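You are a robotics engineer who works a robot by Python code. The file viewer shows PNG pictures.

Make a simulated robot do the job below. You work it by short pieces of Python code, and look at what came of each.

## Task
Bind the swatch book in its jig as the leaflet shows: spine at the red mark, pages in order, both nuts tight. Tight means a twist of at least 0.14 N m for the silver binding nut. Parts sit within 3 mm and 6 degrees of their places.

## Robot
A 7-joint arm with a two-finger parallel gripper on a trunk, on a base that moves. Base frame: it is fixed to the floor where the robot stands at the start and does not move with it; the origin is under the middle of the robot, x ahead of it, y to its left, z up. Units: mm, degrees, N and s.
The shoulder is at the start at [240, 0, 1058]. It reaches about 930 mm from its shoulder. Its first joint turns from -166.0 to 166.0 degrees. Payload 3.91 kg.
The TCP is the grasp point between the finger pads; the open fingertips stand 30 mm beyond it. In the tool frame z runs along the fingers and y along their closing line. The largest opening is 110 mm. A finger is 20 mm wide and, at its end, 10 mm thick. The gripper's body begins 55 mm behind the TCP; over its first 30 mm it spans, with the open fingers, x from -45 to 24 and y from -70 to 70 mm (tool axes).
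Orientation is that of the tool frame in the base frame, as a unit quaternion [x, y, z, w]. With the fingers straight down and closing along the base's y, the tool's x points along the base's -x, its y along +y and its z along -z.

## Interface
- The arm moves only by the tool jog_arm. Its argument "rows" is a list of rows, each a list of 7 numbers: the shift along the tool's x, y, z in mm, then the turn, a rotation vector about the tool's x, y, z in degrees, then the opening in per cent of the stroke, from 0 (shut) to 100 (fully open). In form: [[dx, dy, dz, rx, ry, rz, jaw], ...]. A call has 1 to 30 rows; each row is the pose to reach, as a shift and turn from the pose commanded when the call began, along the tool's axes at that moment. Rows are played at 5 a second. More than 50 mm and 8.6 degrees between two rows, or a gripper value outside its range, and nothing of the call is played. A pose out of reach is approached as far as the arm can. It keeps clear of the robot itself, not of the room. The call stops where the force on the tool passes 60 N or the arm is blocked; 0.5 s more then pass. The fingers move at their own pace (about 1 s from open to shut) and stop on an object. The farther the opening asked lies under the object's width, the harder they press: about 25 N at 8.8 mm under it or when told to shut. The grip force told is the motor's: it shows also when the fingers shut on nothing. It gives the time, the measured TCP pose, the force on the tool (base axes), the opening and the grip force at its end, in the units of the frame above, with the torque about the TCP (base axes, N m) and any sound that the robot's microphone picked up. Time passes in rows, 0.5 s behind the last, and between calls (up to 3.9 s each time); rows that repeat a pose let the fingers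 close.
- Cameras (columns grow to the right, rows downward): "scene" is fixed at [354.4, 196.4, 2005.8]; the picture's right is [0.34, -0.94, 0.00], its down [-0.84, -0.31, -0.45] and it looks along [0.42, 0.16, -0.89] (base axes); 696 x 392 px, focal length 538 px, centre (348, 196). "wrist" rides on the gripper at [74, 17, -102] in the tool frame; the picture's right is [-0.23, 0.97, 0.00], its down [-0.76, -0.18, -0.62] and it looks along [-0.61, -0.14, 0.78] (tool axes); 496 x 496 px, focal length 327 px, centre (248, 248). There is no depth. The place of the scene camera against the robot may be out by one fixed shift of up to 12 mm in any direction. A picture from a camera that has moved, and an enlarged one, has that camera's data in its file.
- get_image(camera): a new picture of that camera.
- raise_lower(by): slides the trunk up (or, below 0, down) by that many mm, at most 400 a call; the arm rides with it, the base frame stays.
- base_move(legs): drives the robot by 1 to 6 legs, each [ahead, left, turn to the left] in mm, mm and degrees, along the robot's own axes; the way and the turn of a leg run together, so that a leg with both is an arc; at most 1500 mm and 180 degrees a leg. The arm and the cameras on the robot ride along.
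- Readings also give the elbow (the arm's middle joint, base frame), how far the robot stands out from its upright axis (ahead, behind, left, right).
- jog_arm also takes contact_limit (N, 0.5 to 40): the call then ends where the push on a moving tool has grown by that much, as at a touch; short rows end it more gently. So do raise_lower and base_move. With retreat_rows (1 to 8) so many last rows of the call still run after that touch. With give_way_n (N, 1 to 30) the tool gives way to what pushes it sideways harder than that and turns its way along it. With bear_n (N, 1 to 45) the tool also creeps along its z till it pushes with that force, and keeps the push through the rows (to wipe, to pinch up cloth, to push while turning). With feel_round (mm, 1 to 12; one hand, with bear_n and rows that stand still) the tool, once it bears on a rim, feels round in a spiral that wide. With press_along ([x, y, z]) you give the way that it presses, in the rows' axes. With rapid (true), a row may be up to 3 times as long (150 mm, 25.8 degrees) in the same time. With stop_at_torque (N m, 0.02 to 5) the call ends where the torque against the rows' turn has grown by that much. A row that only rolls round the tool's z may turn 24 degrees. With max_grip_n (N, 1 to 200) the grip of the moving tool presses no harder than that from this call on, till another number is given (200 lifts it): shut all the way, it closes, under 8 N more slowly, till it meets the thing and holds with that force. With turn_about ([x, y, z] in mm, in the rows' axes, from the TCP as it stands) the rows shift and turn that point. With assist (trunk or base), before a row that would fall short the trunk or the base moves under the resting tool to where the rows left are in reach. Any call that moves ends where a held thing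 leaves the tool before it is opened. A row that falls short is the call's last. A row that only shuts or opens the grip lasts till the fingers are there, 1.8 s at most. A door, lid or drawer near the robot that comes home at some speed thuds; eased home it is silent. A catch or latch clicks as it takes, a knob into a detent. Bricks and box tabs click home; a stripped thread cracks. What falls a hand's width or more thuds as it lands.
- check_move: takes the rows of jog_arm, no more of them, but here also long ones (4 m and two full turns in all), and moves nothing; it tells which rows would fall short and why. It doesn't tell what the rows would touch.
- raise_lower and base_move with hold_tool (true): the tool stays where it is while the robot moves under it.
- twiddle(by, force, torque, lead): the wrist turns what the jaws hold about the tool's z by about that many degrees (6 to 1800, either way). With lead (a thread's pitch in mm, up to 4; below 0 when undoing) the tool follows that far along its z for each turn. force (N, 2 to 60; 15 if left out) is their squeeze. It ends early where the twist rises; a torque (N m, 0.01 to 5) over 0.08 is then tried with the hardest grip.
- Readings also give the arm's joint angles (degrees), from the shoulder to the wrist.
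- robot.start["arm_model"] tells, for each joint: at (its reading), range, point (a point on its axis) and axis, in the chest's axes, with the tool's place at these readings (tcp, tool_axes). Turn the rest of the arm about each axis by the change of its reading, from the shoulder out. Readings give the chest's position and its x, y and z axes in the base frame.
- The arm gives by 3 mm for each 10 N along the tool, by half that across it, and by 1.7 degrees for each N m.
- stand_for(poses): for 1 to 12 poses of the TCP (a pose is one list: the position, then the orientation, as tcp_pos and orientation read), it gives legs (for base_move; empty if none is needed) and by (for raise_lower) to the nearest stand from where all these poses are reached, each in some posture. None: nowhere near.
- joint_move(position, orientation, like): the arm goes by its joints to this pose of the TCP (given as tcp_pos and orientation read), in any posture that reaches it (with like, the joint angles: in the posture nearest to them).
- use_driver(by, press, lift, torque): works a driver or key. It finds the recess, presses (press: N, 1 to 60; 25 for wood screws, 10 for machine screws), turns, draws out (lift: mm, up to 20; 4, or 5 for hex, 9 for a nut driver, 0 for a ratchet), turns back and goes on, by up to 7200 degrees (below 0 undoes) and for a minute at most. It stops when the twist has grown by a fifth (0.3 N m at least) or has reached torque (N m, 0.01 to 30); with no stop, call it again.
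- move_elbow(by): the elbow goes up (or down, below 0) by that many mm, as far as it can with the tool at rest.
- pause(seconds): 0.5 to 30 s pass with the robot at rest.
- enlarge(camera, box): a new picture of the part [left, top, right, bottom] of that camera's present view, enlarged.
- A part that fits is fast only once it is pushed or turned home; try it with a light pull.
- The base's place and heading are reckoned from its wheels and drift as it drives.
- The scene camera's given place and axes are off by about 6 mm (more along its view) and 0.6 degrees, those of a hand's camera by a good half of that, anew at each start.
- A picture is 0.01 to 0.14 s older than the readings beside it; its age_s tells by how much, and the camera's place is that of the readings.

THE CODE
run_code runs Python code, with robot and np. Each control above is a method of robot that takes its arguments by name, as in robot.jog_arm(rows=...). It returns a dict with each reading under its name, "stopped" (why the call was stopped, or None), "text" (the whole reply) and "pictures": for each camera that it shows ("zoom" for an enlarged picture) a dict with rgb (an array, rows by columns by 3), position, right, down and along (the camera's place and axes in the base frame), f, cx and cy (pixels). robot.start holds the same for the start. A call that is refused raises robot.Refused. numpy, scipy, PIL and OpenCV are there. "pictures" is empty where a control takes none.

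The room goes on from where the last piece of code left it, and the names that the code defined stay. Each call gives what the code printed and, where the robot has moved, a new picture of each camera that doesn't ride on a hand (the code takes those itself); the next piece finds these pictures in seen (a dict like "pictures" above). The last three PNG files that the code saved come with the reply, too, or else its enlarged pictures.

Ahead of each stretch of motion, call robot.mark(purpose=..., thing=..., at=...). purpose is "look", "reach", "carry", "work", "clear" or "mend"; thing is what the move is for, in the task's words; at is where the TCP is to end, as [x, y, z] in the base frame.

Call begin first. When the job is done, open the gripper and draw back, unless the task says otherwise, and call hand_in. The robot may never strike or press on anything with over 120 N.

Request:
begin()

```text
The code runs in /workdir/runs/start0.
time: 0.0
tcp_pos: [612.7, -187.9, 1021.7]
orientation: [-0.001, 1.0, 0.0, 0.0]
force: [0.6, 0.0, 0.7]
wrist_torque: [0.02, 0.01, 0.0]
opening: 110.3
finger_force: 0.0
joint angles: [82.9, 94.0, -66.3, 114.4, -76.0, 109.7, -145.2]
elbow: [315.7, -352.4, 1094.7]
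trunk travel left (down, up): [-573.0, 110.0]
robot x, y, heading: [-3.2, -1.5, 0.2]
stands out: [662.0, 340.0, 340.0, 417.0]
chest position: [140.0, 0.5, 1057.7]
chest axes: [[1.0, 0.0, 0.0], [0.0, 1.0, 0.0], [0.0, 0.0, 1.0]]
at 0 s; pictures: scene
```

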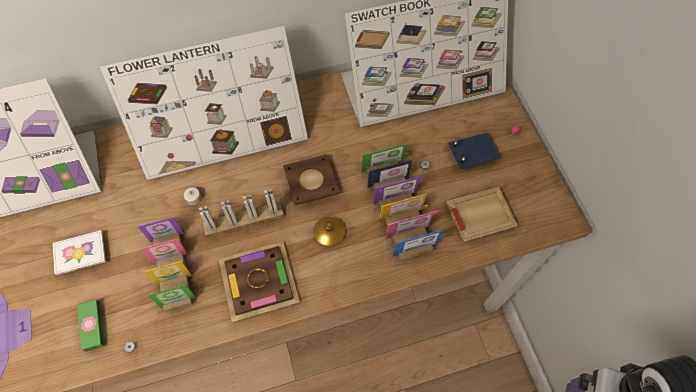

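```python
print(robot.start.keys())
for k,v in robot.start.items():
    if k!='pictures': print(k, v)
p=robot.start['pictures']['scene']
print({k:v for k,v in p.items() if k!='rgb'})
a=robot.enlarge(camera='scene', box=[335,0,520,130])
b=robot.enlarge(camera='scene', box=[350,115,535,265])
print(a['text'])
```

```text
dict_keys(['stopped', 'text', 'time', 'tcp_pos', 'orientation', 'force', 'wrist_torque', 'opening', 'finger_force', 'joint angles', 'elbow', 'trunk travel left (down, up)', 'robot x, y, heading', 'stands out', 'chest position', 'chest axes', 'pictures', 'arm_model'])
stopped None
text time: 0.0
tcp_pos: [612.7, -187.9, 1021.7]
orientation: [-0.001, 1.0, 0.0, 0.0]
force: [0.6, 0.0, 0.7]
wrist_torque: [0.02, 0.01, 0.0]
opening: 110.3
finger_force: 0.0
joint angles: [82.9, 94.0, -66.3, 114.4, -76.0, 109.7, -145.2]
elbow: [315.7, -352.4, 1094.7]
trunk travel left (down, up): [-573.0, 110.0]
robot x, y, heading: [-3.2, -1.5, 0.2]
stands out: [662.0, 340.0, 340.0, 417.0]
chest position: [140.0, 0.5, 1057.7]
chest axes: [[1.0, 0.0, 0.0], [0.0, 1.0, 0.0], [0.0, 0.0, 1.0]]
time 0.0
tcp_pos [612.7, -187.9, 1021.7]
orientation [-0.001, 1.0, 0.0, 0.0]
force [0.6, 0.0, 0.7]
wrist_torque [0.02, 0.01, 0.0]
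opening 110.3
finger_force 0.0
joint angles [82.9, 94.0, -66.3, 114.4, -76.0, 109.7, -145.2]
elbow [315.7, -352.4, 1094.7]
trunk travel left (down, up) [-573.0, 110.0]
robot x, y, heading [-3.2, -1.5, 0.2]
stands out [662.0, 340.0, 340.0, 417.0]
chest position [140.0, 0.5, 1057.7]
chest axes [[1.0, 0.0, 0.0], [0.0, 1.0, 0.0], [0.0, 0.0, 1.0]]
arm_model {'at': [82.88, 93.95, -66.3, 114.39, -75.96, 109.67, -145.2], 'range': [[-164.0, 164.0], [-66.0, 124.0], [-147.0, 147.0], [2.0, 147.0], [-164.0, 164.0], [-115.0, 115.0], [-172.0, 172.0]], 'point': [[100.0, 0.0, 100.0], [100.0, 0.0, 0.0], [113.4, -106.9, 7.4], [176.4, -351.4, 39.0], [282.7, -319.3, 85.8], [472.0, -187.8, 168.3], [472.0, -187.8, 98.3]], 'axis': [[0.0, 0.0, -1.0], [-0.9923, -0.1239, 0.0], [0.1236, -0.9899, 0.0689], [-0.4067, 0.0128, 0.9135], [0.7733, 0.5372, 0.3367], [-0.5705, 0.8213, 0.0], [0.0, 0.0, -1.0]], 'slides': [False, False, False, False, False, False, False], 'tcp': [472.0, -187.7, -36.7], 'tool_axes': [[-1.0, 0.0001, 0.0], [0.0001, 1.0, 0.0], [0.0, 0.0, -1.0]]}
{'position': array([ 354.4,  196.4, 2005.8]), 'right': array([ 0.3445, -0.9388,  0.    ]), 'down': array([-0.8379, -0.3075, -0.4509]), 'along': array([ 0.4233,  0.1553, -0.8926]), 'f': 538.5, 'cx': 348.0, 'cy': 196.0, 'age_s': 0.027}
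3.02 times; it has an f, cx and cy of its own
at 0 s; pictures: 002_zoom.png, 003_zoom.png
```

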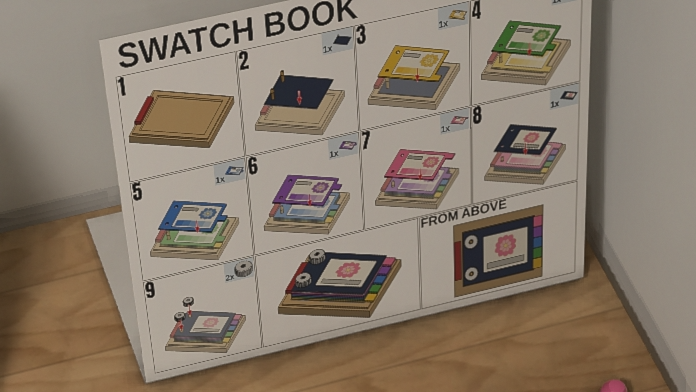

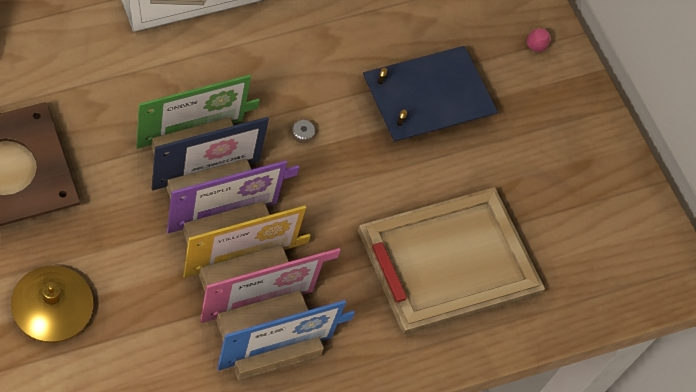

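```python
from PIL import Image
def save(p,name,s=1):
    im=Image.fromarray(p['rgb'].astype('uint8'))
    if s!=1: im=im.resize((int(im.width*s),int(im.height*s)),Image.LANCZOS)
    im.save(name)
def zoom(box,name,cam='scene',s=2):
    r=robot.enlarge(camera=cam, box=box)
    p=r['pictures']['zoom']; save(p,name,s); return p
z1=zoom([345,0,435,62],'a.png')
z2=zoom([420,-0,515,62],'b.png')
z3=zoom([350,50,440,125],'c.png')
print(z1['rgb'].shape)
```

```text
(392, 696, 3)
at 0 s; pictures: a.png, b.png, c.png
```

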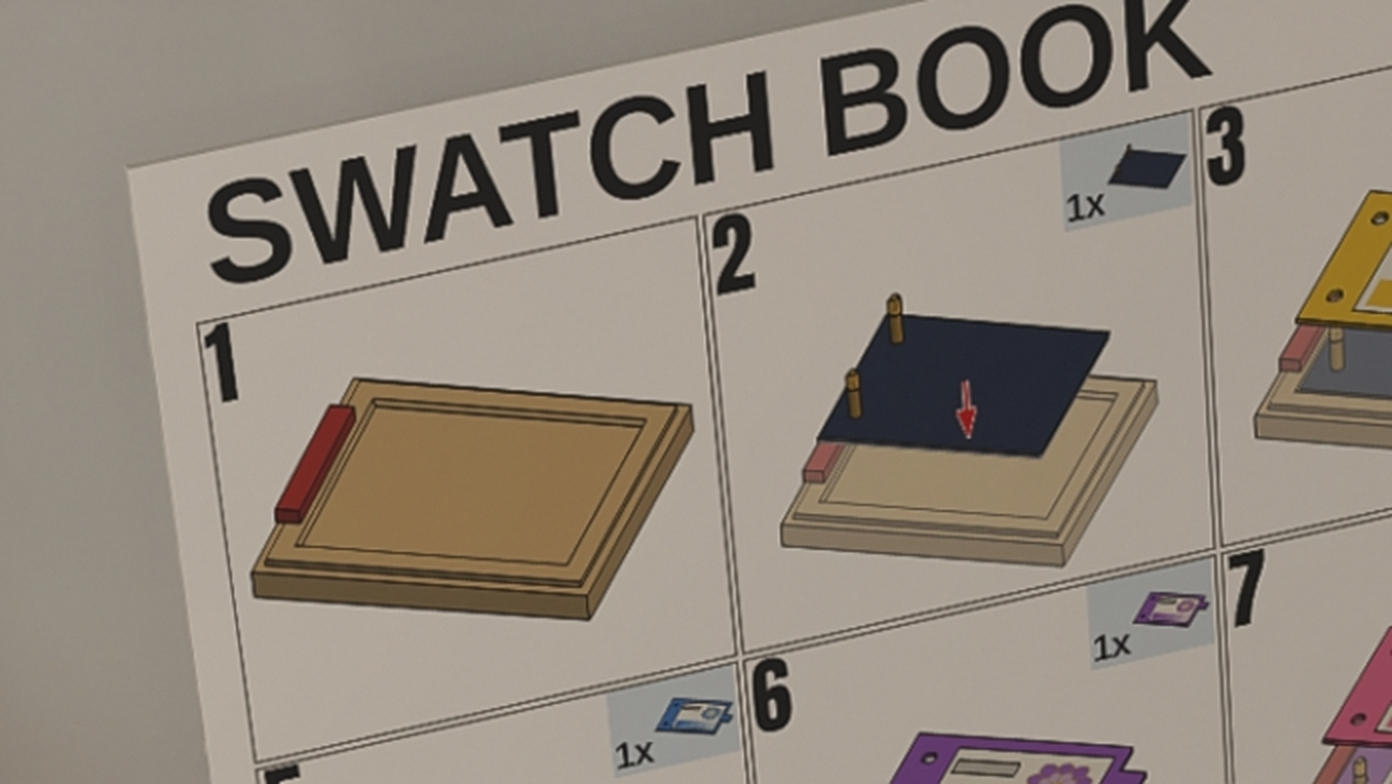

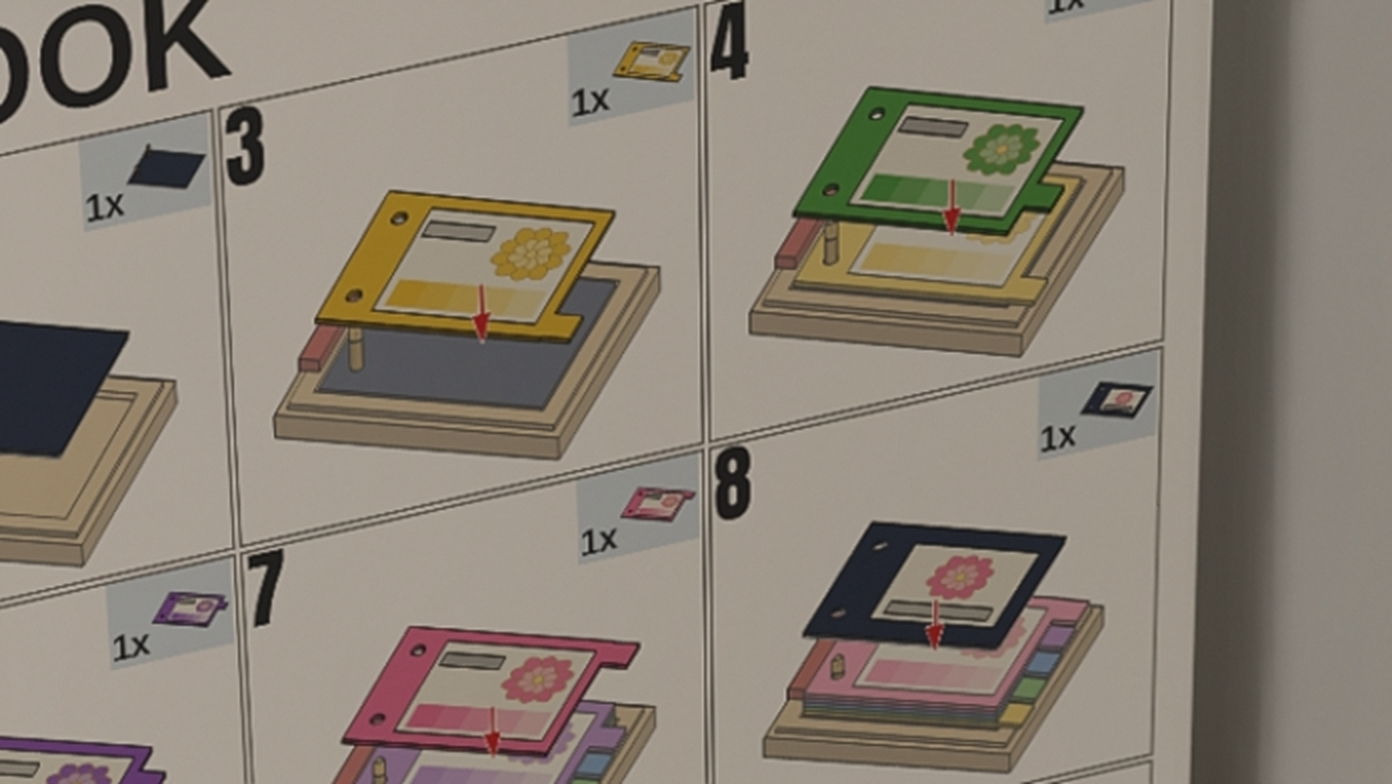

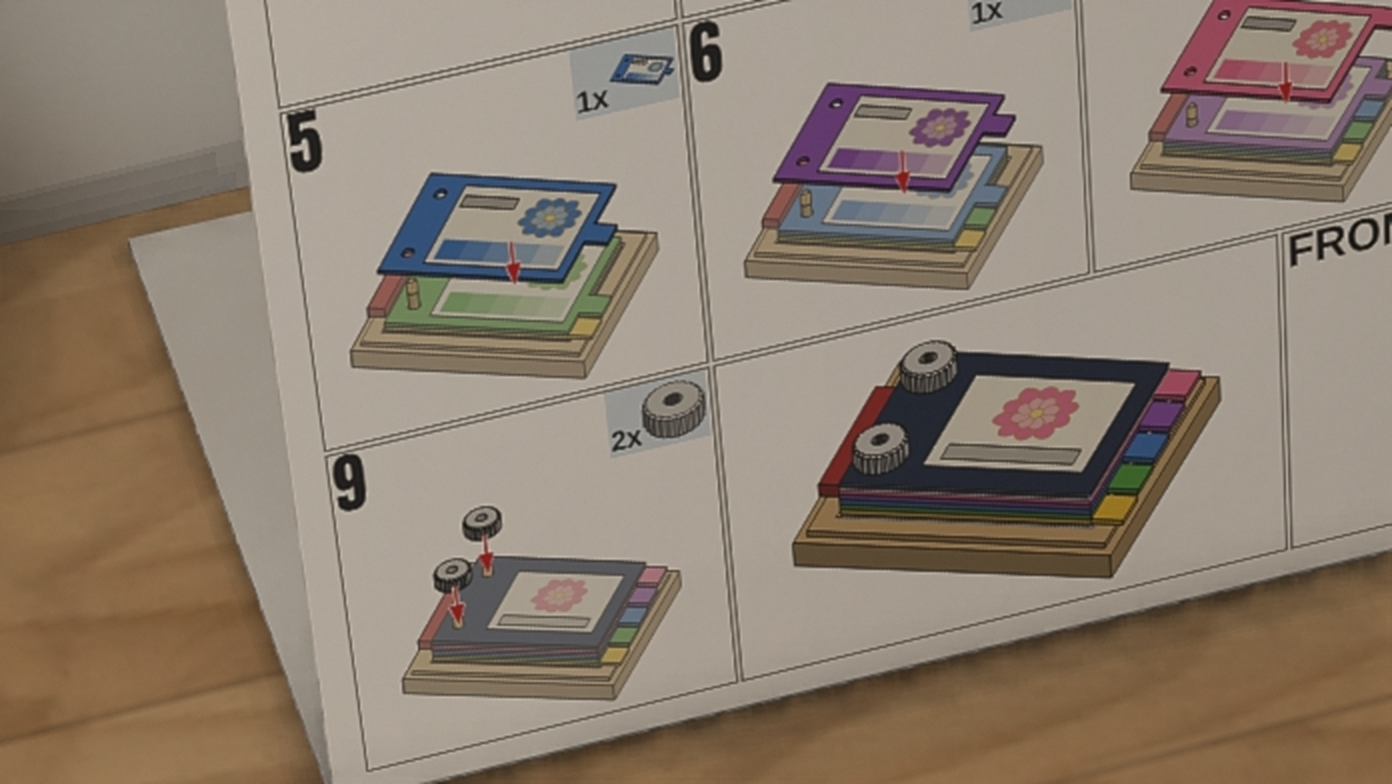

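```python
z1=zoom([400,55,515,120],'a.png')
z2=zoom([350,135,460,205],'b.png')
z3=zoom([360,195,470,265],'c.png')
```

```text
at 0 s; pictures: a.png, b.png, c.png
```

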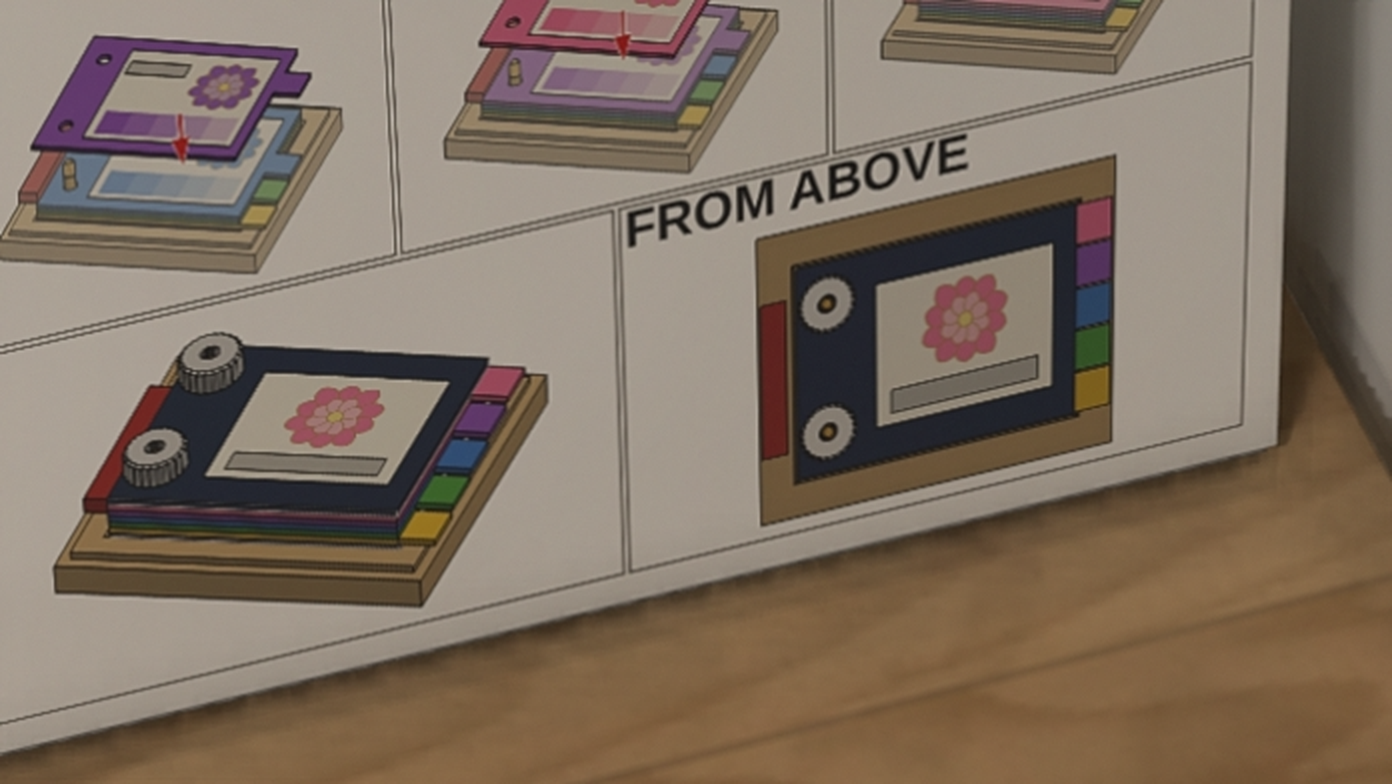

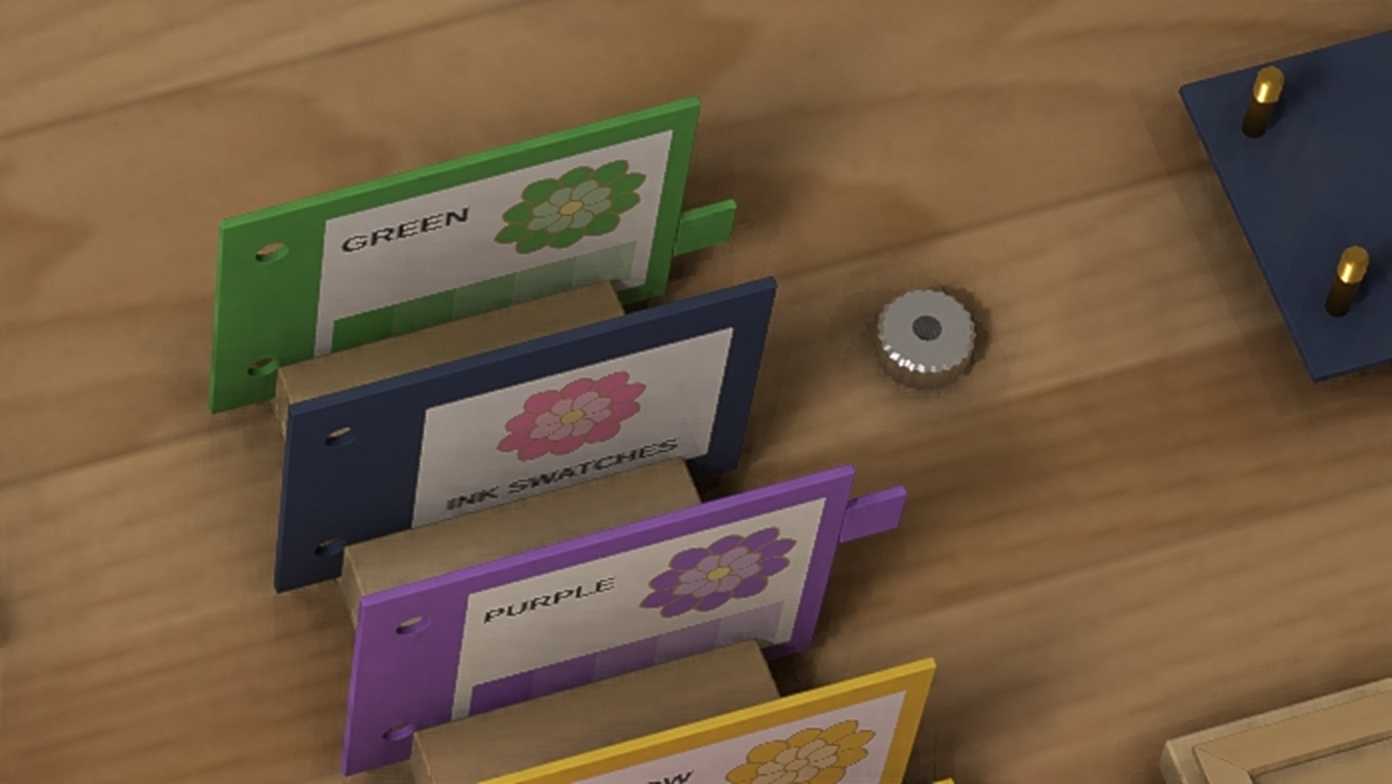

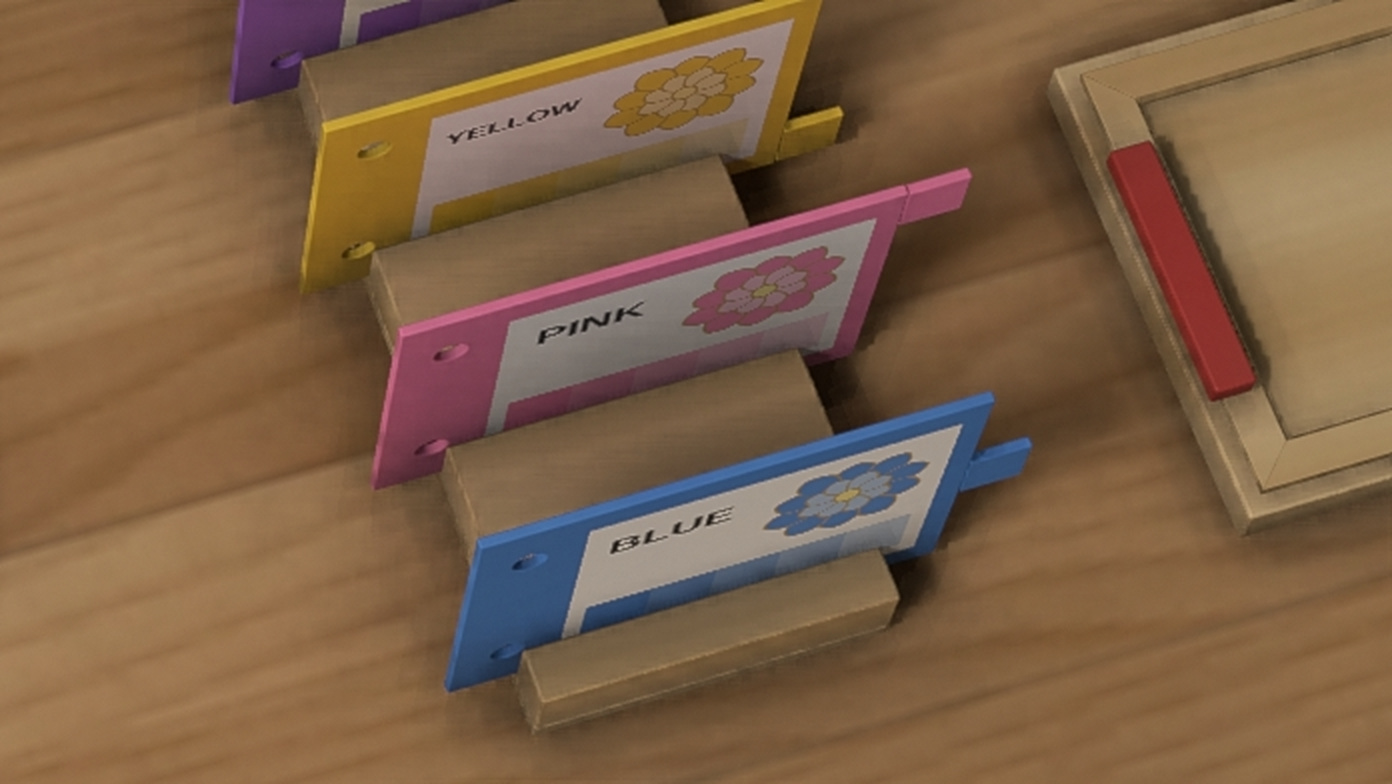

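```python
zj=zoom([435,178,530,248],'a.png')
zb=zoom([435,118,530,178],'b.png')
zn=zoom([60,290,180,370],'c.png')
```

```text
at 0 s; pictures: a.png, b.png, c.png
```

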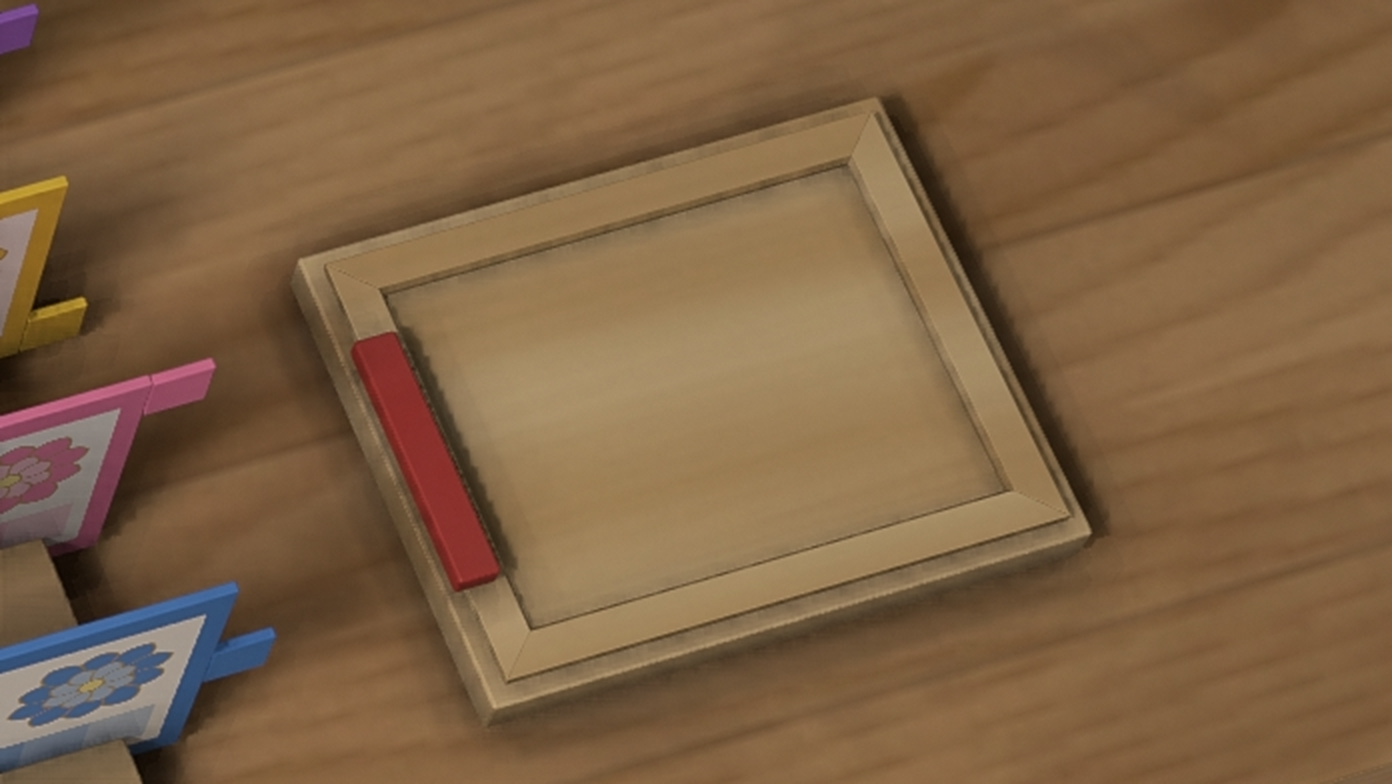

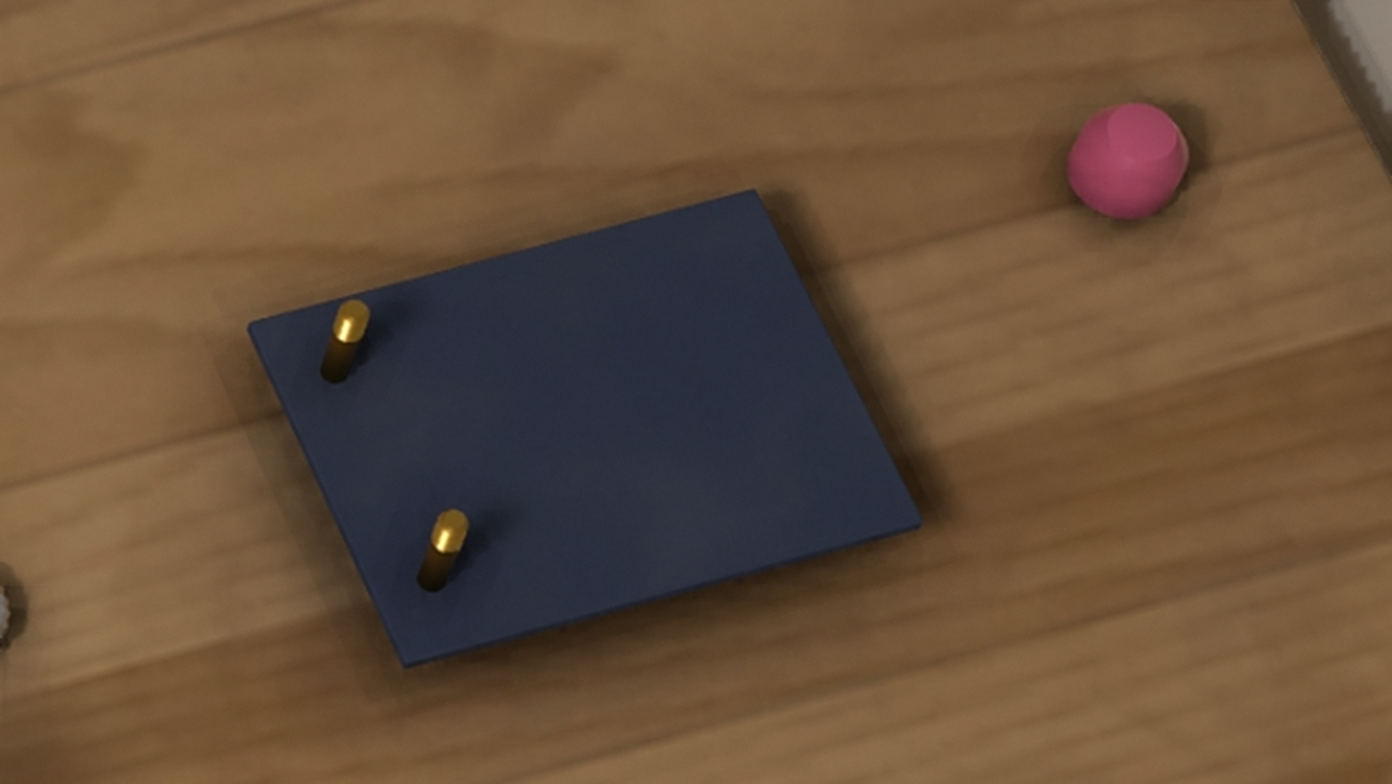

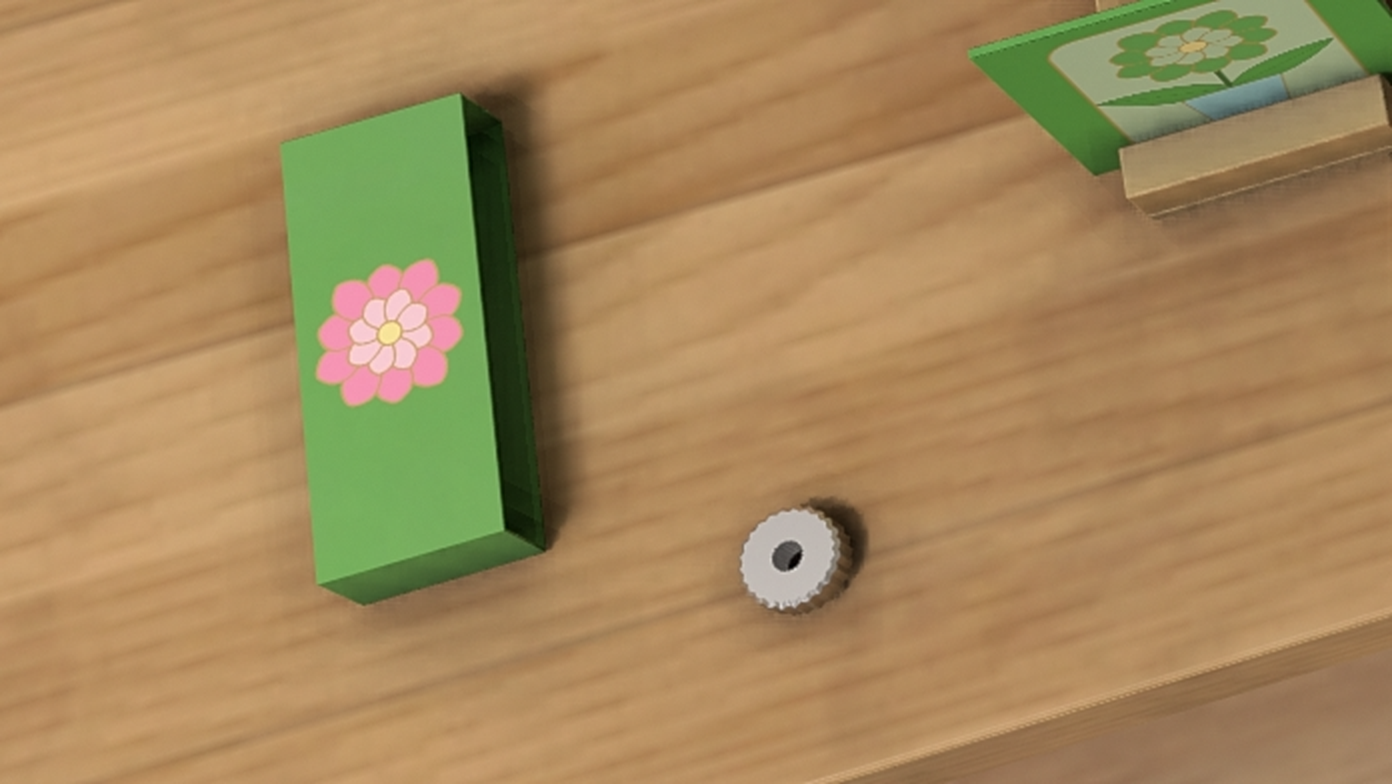

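```python
r=robot.get_image(camera='wrist'); w0=r['pictures']['wrist']; save(w0,'a.png',2)
print({k:v for k,v in w0.items() if k!='rgb'})
r=robot.get_image(camera='scene'); s0=r['pictures']['scene']; save(s0,'b.png',2)
```

```text
{'position': array([ 538.6, -169.8, 1122.8]), 'right': array([ 2.281e-01,  9.736e-01, -6.000e-04]), 'down': array([ 0.7617, -0.1782,  0.6229]), 'along': array([ 0.6064, -0.1426, -0.7822]), 'f': 327.2, 'cx': 248.0, 'cy': 248.0, 'age_s': 0.034}
at 0 s; pictures: a.png, b.png
```

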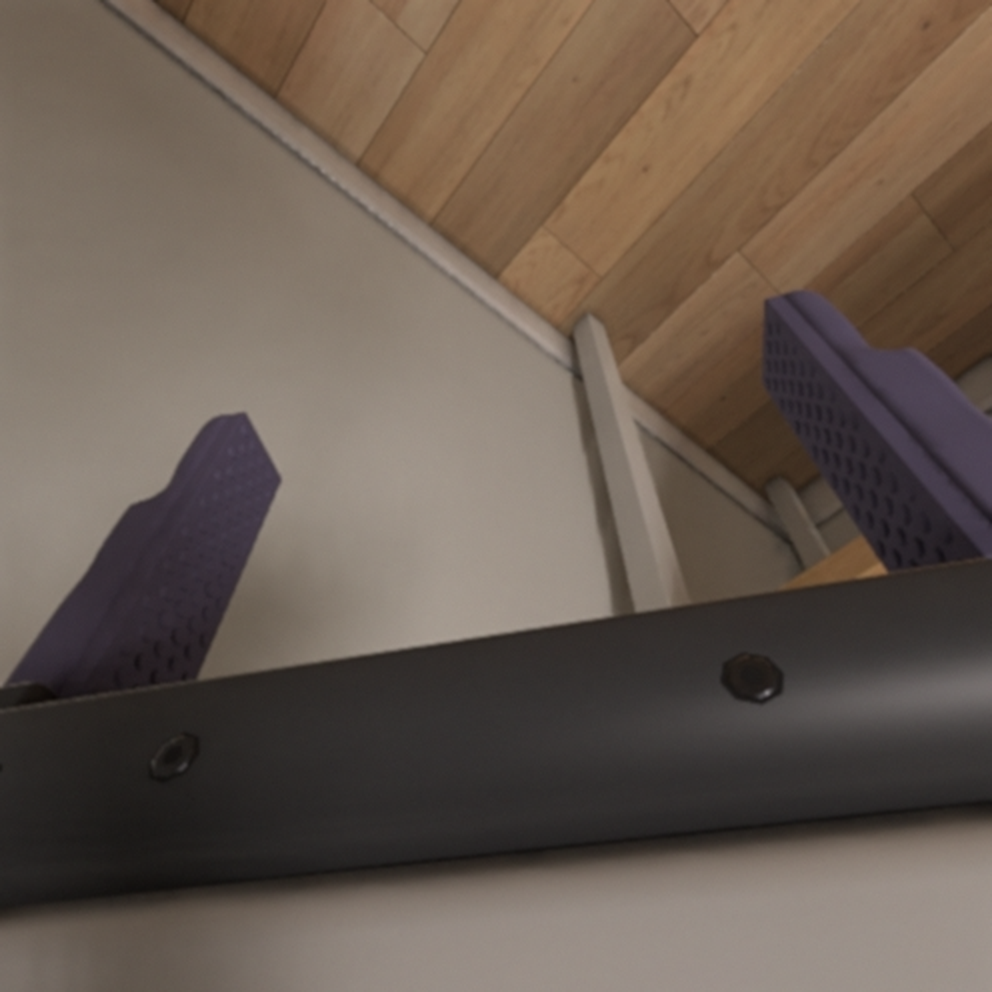

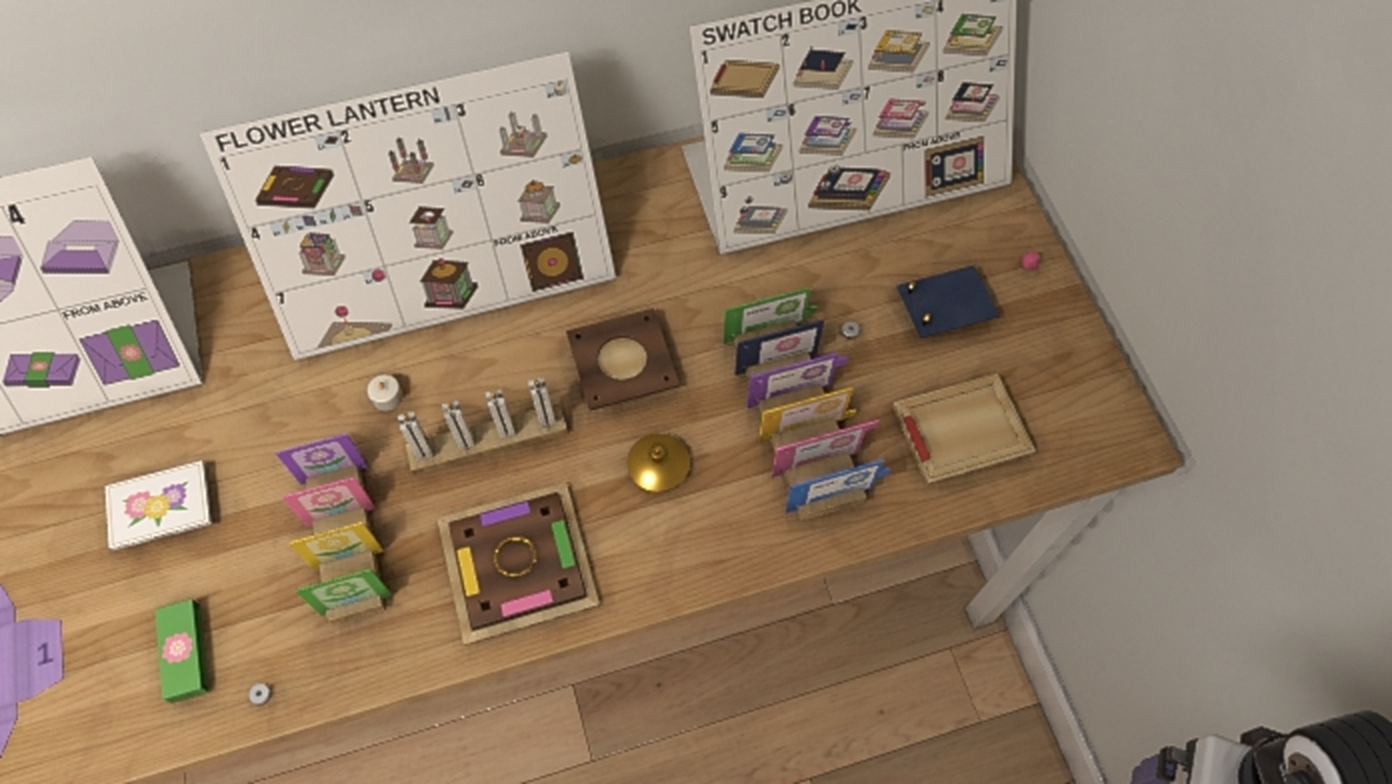

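```python
from scipy.spatial.transform import Rotation as Rot
np.set_printoptions(precision=2,suppress=True,linewidth=150)
def ray(p,u,v,s=1):
    u=(u+0.5)/s-0.5 if False else u/s; v=v/s
    d=np.array(p['along'])+np.array(p['right'])*(u-p['cx'])/p['f']+np.array(p['down'])*(v-p['cy'])/p['f']
    return np.array(p['position'],float), d/np.linalg.norm(d)
def onz(p,u,v,z,s=1):
    o,d=ray(p,u,v,s); return o+d*(z-o[2])/d[2]
def proj(p,X,s=1):
    d=np.array(X,float)-p['position']; a=d@p['along']
    return np.stack([(p['cx']+p['f']*(d@p['right'])/a)*s,(p['cy']+p['f']*(d@p['down'])/a)*s],-1)
def tri(rays):
    A=np.zeros((3,3));b=np.zeros(3)
    for o,d in rays:
        M=np.eye(3)-np.outer(d,d);A+=M;b+=M@o
    X=np.linalg.solve(A,b)
    return X,[np.linalg.norm(np.cross(X-o,d)) for o,d in rays]
print('leg foot',onz(s0,975,626,0,2),onz(w0,588,314,0,2))
print('wall base',onz(s0,1070,783,0,2),onz(s0,1003,630,0,2),onz(s0,970,538,0,2),onz(w0,105,0,0,2),onz(w0,570,368,0,2))
for z in (700,750,800,850,900):
    print(z,'corner',onz(s0,1186,463,z,2),'edge',onz(s0,200,771,z,2),'back',onz(s0,1022,175,z,2),'leg top',onz(s0,1085,505,z-30,2))
zl=zoom([470,210,610,320],'a.png')
zg=zoom([556,330,696,392],'b.png')
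zw=zoom([270,130,496,330],'c.png',cam='wrist',s=2)
```

```text
leg foot [1023.62 -116.87    0.  ] [1039.91 -118.29    0.  ]
wall base [ 807.73 -339.74    0.  ] [1034.3  -167.99    0.  ] [1190.09  -66.97    0.  ] [ 442.6  -697.42    0.  ] [1138.69 -166.88    0.  ]
700 corner [1097.39 -217.14  700.  ] edge [316.87 791.92 700.  ] back [1488.62   87.42  700.  ] leg top [1007.89 -110.65  670.  ]
750 corner [1068.94 -201.3   750.  ] edge [318.31 769.12 750.  ] back [1445.19   91.6   750.  ] leg top [983.43 -99.15 720.  ]
800 corner [1040.49 -185.47  800.  ] edge [319.74 746.32 800.  ] back [1401.76   95.77  800.  ] leg top [958.97 -87.66 770.  ]
850 corner [1012.04 -169.64  850.  ] edge [321.18 723.51 850.  ] back [1358.33   99.94  850.  ] leg top [934.51 -76.17 820.  ]
900 corner [ 983.6 -153.8  900. ] edge [322.62 700.71 900.  ] back [1314.9   104.11  900.  ] leg top [910.05 -64.67 870.  ]
at 0 s; pictures: a.png, b.png, c.png
```

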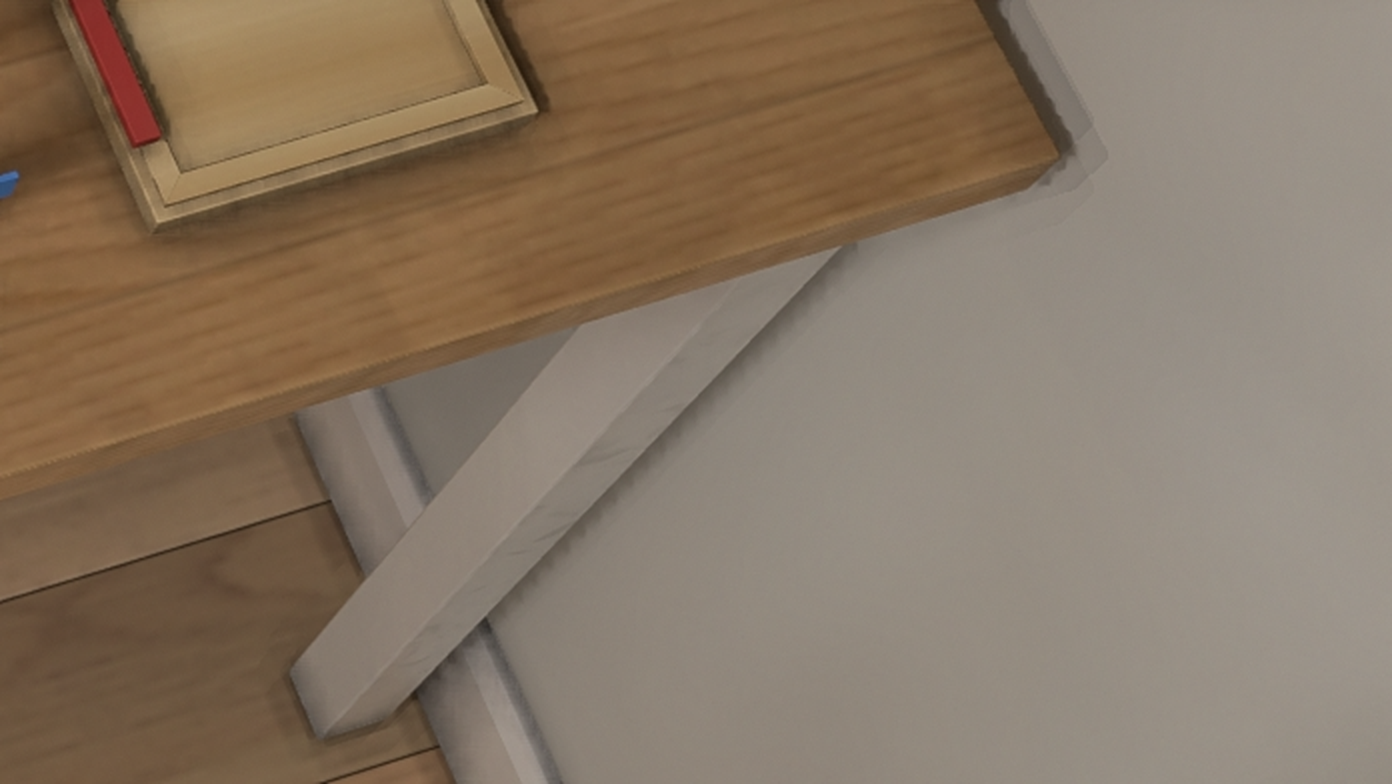

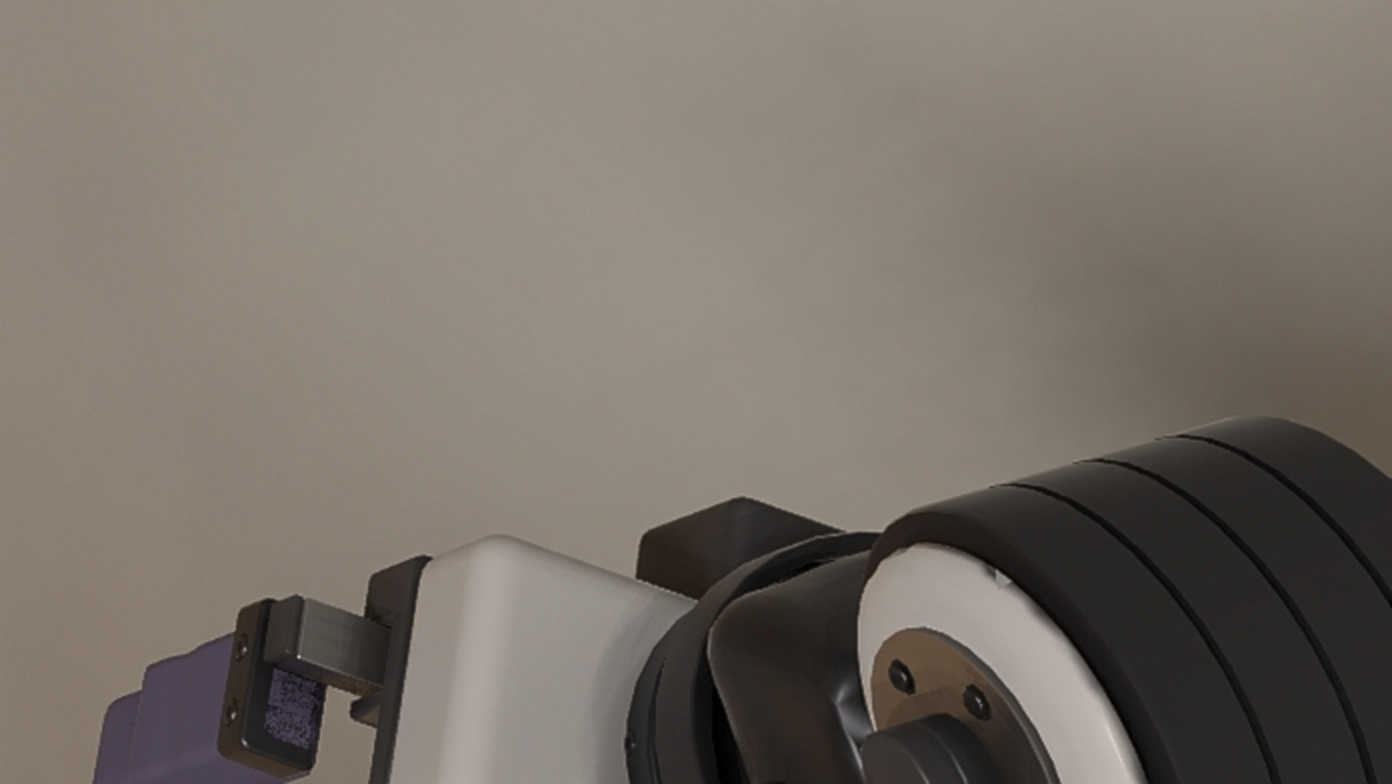

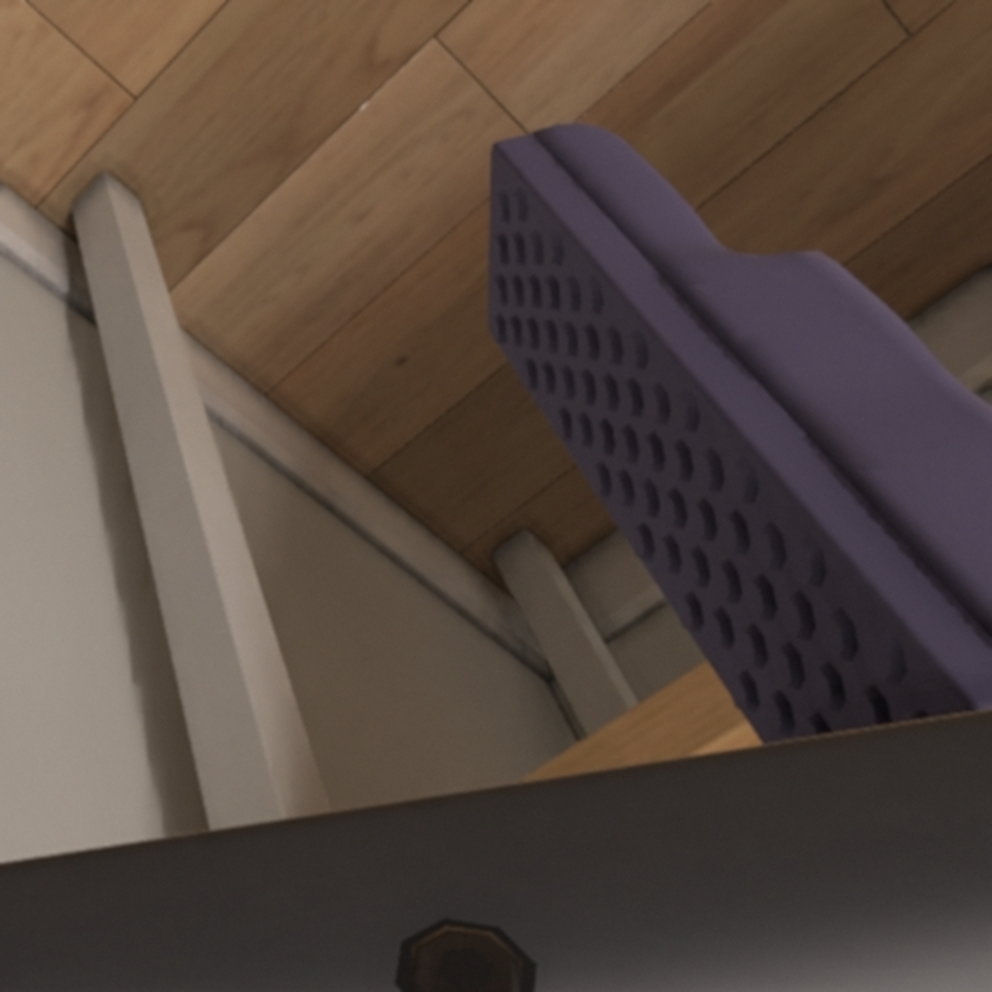

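```python
def plane(p,a,b,s=2):
    o,d1=ray(p,*a,s);_,d2=ray(p,*b,s);n=np.cross(d1,d2);return o,n/np.linalg.norm(n)
o,n=plane(zl,(0,472),(1057,157))
for uv in [(752,718),(690,752)]:
    o2,d=ray(zw,*uv,2); print('top edge',o2+d*((o-o2)@n)/(d@n))
o,n=plane(zl,(0,500),(1027,187))
for uv in [(700,663),(527,778)]:
    o2,d=ray(zw,*uv,2); print('low edge',o2+d*((o-o2)@n)/(d@n))
for zt in (800,850):
    a=onz(s0,1186,463,zt,2);b=onz(s0,200,771,zt,2);print('edge ang',np.degrees(np.arctan2(*(b-a)[1::-1]))-90)
    C=[onz(zb,*uv,zt+3,2) for uv in [(248,324),(753,189),(921,522),(404,663)]]
    print(zt,'cover',np.array(C),[np.linalg.norm(C[i]-C[(i+1)%4]) for i in range(4)])
    C=[onz(zj,*uv,zt+15,2) for uv in [(383,290),(849,160),(1012,490),(530,629)]]
    print(zt,'pocket',np.array(C),[np.linalg.norm(C[i]-C[(i+1)%4]) for i in range(4)])
    print('posts',np.linalg.norm(onz(zb,334,370,zt+3,2)-onz(zb,431,579,zt+3,2)))
```

```text
top edge [890.38   8.82 812.55]
top edge [902.81  -7.11 811.29]
low edge [891.69   5.22 785.65]
low edge [930.67 -46.89 787.95]
edge ang 37.722506861805186
800 cover [[1163.11  211.97  803.  ]
 [1229.91  124.04  803.  ]
 [1164.29   74.18  803.  ]
 [1097.65  162.31  803.  ]] [np.float64(110.4275323397195), np.float64(82.41913484938874), np.float64(110.49293515718875), np.float64(82.16556542237578)]
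800 pocket [[ 988.97  150.09  815.  ]
 [1055.72   61.35  815.  ]
 [ 989.2    10.03  815.  ]
 [ 921.73   99.63  815.  ]] [np.float64(111.04025645684422), np.float64(84.01612942050315), np.float64(112.16012060816513), np.float64(84.06920595515783)]
posts 50.784124082704025
edge ang 37.722506861805215
850 cover [[1129.49  211.33  853.  ]
 [1193.52  127.05  853.  ]
 [1130.62   79.26  853.  ]
 [1066.75  163.73  853.  ]] [np.float64(105.83709617661165), np.float64(78.99299854869886), np.float64(105.89978022049173), np.float64(78.74996991928415)]
850 pocket [[ 962.33  152.04  865.  ]
 [1026.27   67.02  865.  ]
 [ 962.55   17.86  865.  ]
 [ 897.91  103.69  865.  ]] [np.float64(106.37783386460188), np.float64(80.48841152410985), np.float64(107.45067651141655), np.float64(80.53925945049052)]
posts 48.67304476433447
at 0 s; pictures: none, as the robot has not moved
```

```python
ANG=37.6; ZT=812
def mkT(a):
    a=np.radians(a); return np.array([[np.cos(a),-np.sin(a),0],[np.sin(a),np.cos(a),0],[0,0,1]])
T=mkT(ANG)
def tb(X): return np.array(X)@T
def bs(X): return np.array(X)@T.T
for n,uv,h in [('corner',(1186,463),0),('back corner',(1022,175),0),('edge',(200,771),0),('leaflet L',(722,253),0),('leaflet R',(1012,184),0),('nut1',(851,328),10),('nut2',(259,693),10),('knob',(1031,260),12),('gold',(659,462),10),('brown',(680,385),10),('brown2',(661,309),10)]:
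    print(n,tb(onz(s0,*uv,ZT+h,2)))
print('cover',np.array([tb(onz(zb,*uv,ZT+3,2)) for uv in [(248,324),(753,189),(921,522),(404,663),(334,370),(431,579)]]))
print('pocket',np.array([tb(onz(zj,*uv,ZT+13,2)) for uv in [(383,290),(849,160),(1012,490),(530,629)]]))
print('jig',np.array([tb(onz(zj,*uv,ZT+10,2)) for uv in [(299,259),(877,97),(1090,531),(493,710)]]))
def vert(p,top,foot,z0):
    F=onz(p,*foot,z0,2); o,d=ray(p,*top,2); t=((F-o)[:2]@d[:2])/(d[:2]@d[:2]); return F,o+d*t
for n,p,top,foot in [('green',z2,(219,223),(211,413)),('cover',z2,(290,407),(276,593)),('purple',z2,(360,601),(343,776)),('yellow',z3,(324,127),(301,294)),('pink',z3,(401,331),(373,490)),('blue',z3,(478,543),(446,692))]:
    F,Tp=vert(p,top,foot,ZT); print(n,tb(F),tb(Tp))
for n,p,a,b in [('green',z2,(219,223),(699,103)),('cover',z2,(290,407),(776,284)),('purple',z2,(360,601),(855,471)),('yellow',z3,(324,127),(822,2)),('pink',z3,(401,331),(907,190)),('blue',z3,(478,543),(995,399))]:
    A=tb(onz(p,*a,ZT+82,2));B=tb(onz(p,*b,ZT+82,2));print(n,A,B,np.linalg.norm(A-B))
print('posts',[tb(x) for x in vert(zb,(355,311),(334,370),ZT+3)],[tb(x) for x in vert(zb,(453,520),(431,579),ZT+3)])
```

```text
corner [ 708.12 -774.62  812.  ]
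back corner [1161.39 -772.25  812.  ]
edge [705.62 391.66 812.  ]
leaflet L [1162.89 -336.47  812.  ]
leaflet R [1151.41 -752.48  812.  ]
nut1 [ 998.91 -455.    822.  ]
nut2 [765.34 318.99 822.  ]
knob [1023.35 -716.6   824.  ]
gold [ 895.11 -169.86  822.  ]
brown [ 986.25 -224.03  822.  ]
brown2 [1098.18 -232.92  822.  ]
cover [[1044.37 -536.92  815.  ]
 [1043.65 -646.25  815.  ]
 [ 962.05 -645.72  815.  ]
 [ 963.02 -536.33  815.  ]
 [1029.22 -549.14  815.  ]
 [ 978.94 -548.74  815.  ]]
pocket [[ 871.15 -480.94  825.  ]
 [ 869.9  -591.04  825.  ]
 [ 786.58 -591.12  825.  ]
 [ 787.79 -479.91  825.  ]]
jig [[ 884.85 -467.38  822.  ]
 [ 883.63 -604.89  822.  ]
 [ 773.8  -604.26  822.  ]
 [ 774.04 -466.22  822.  ]]
green [1030.98 -295.29  812.  ] [1031.04 -295.13  895.05]
cover [ 982.8  -294.82  812.  ] [ 982.72 -295.02  896.54]
purple [ 935.24 -294.55  812.  ] [ 935.23 -294.56  895.16]
yellow [ 887.34 -294.36  812.  ] [ 887.2  -294.64  895.49]
pink [ 839.47 -294.13  812.  ] [ 839.33 -294.4   896.12]
blue [ 791.77 -293.67  812.  ] [ 791.72 -293.74  896.04]
green [1031.63 -295.35  894.  ] [1029.24 -404.2   894.  ] 108.8775104340708
cover [ 984.06 -295.56  894.  ] [ 981.51 -404.16  894.  ] 108.63136422042413
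purple [ 935.79 -294.81  894.  ] [ 933.79 -404.01  894.  ] 109.21925844895554
yellow [ 887.86 -294.95  894.  ] [ 884.1  -402.51  894.  ] 107.6268402240187
pink [ 840.17 -294.85  894.  ] [ 838.84 -403.47  894.  ] 108.63287592934644
blue [ 792.44 -294.17  894.  ] [ 790.54 -403.26  894.  ] 109.10848036583026
posts [array([1029.22, -549.14,  815.  ]), array([1029.06, -549.34,  836.84])] [array([ 978.94, -548.74,  815.  ]), array([ 978.95, -548.73,  837.46])]
at 0 s; pictures: none, as the robot has not moved
```

```python
tgt=bs([270,-255,0])[:2]-np.array([-3.2,-1.5]); th=np.radians(ANG-0.2)
tgt=mkT(-0.2)[:2,:2]@tgt
M=np.array([[np.sin(th),-(1-np.cos(th))],[1-np.cos(th),np.sin(th)]])/th
leg=np.linalg.solve(M,tgt); print(leg)
robot.mark(purpose='reach',thing='back cover',at=list(bs([886,-443,1022])))
r=robot.base_move(legs=[[float(leg[0]),float(leg[1]),float(np.degrees(th))]])
print(r['text']); print(tb(r['tcp_pos']),tb(r['elbow']))
w1=robot.get_image(camera='wrist')['pictures']['wrist']; save(w1,'a.png',2)
```

```text
[ 347.15 -157.37]
time: 2.7
tcp_pos: [976.9, 177.4, 1020.0]
orientation: [-0.315, 0.949, 0.0, 0.0]
force: [-0.3, 0.2, 0.5]
wrist_torque: [0.0, 0.0, -0.01]
opening: 110.3
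finger_force: 0.0
joint angles: [82.9, 94.0, -66.3, 114.4, -76.0, 109.7, -145.2]
elbow: [837.6, -129.3, 1099.0]
trunk travel left (down, up): [-573.0, 110.0]
robot x, y, heading: [373.6, -37.3, 36.5]
stands out: [663.0, 340.0, 340.0, 417.0]
chest position: [485.4, 45.1, 1057.1]
chest axes: [[0.8002, 0.5997, -0.0002], [-0.5997, 0.8002, 0.0001], [0.0002, 0.0001, 1.0]]
[ 882.23 -455.5  1020.  ] [ 584.73 -613.5  1099.  ]
at 3 s; pictures: scene, a.png
```

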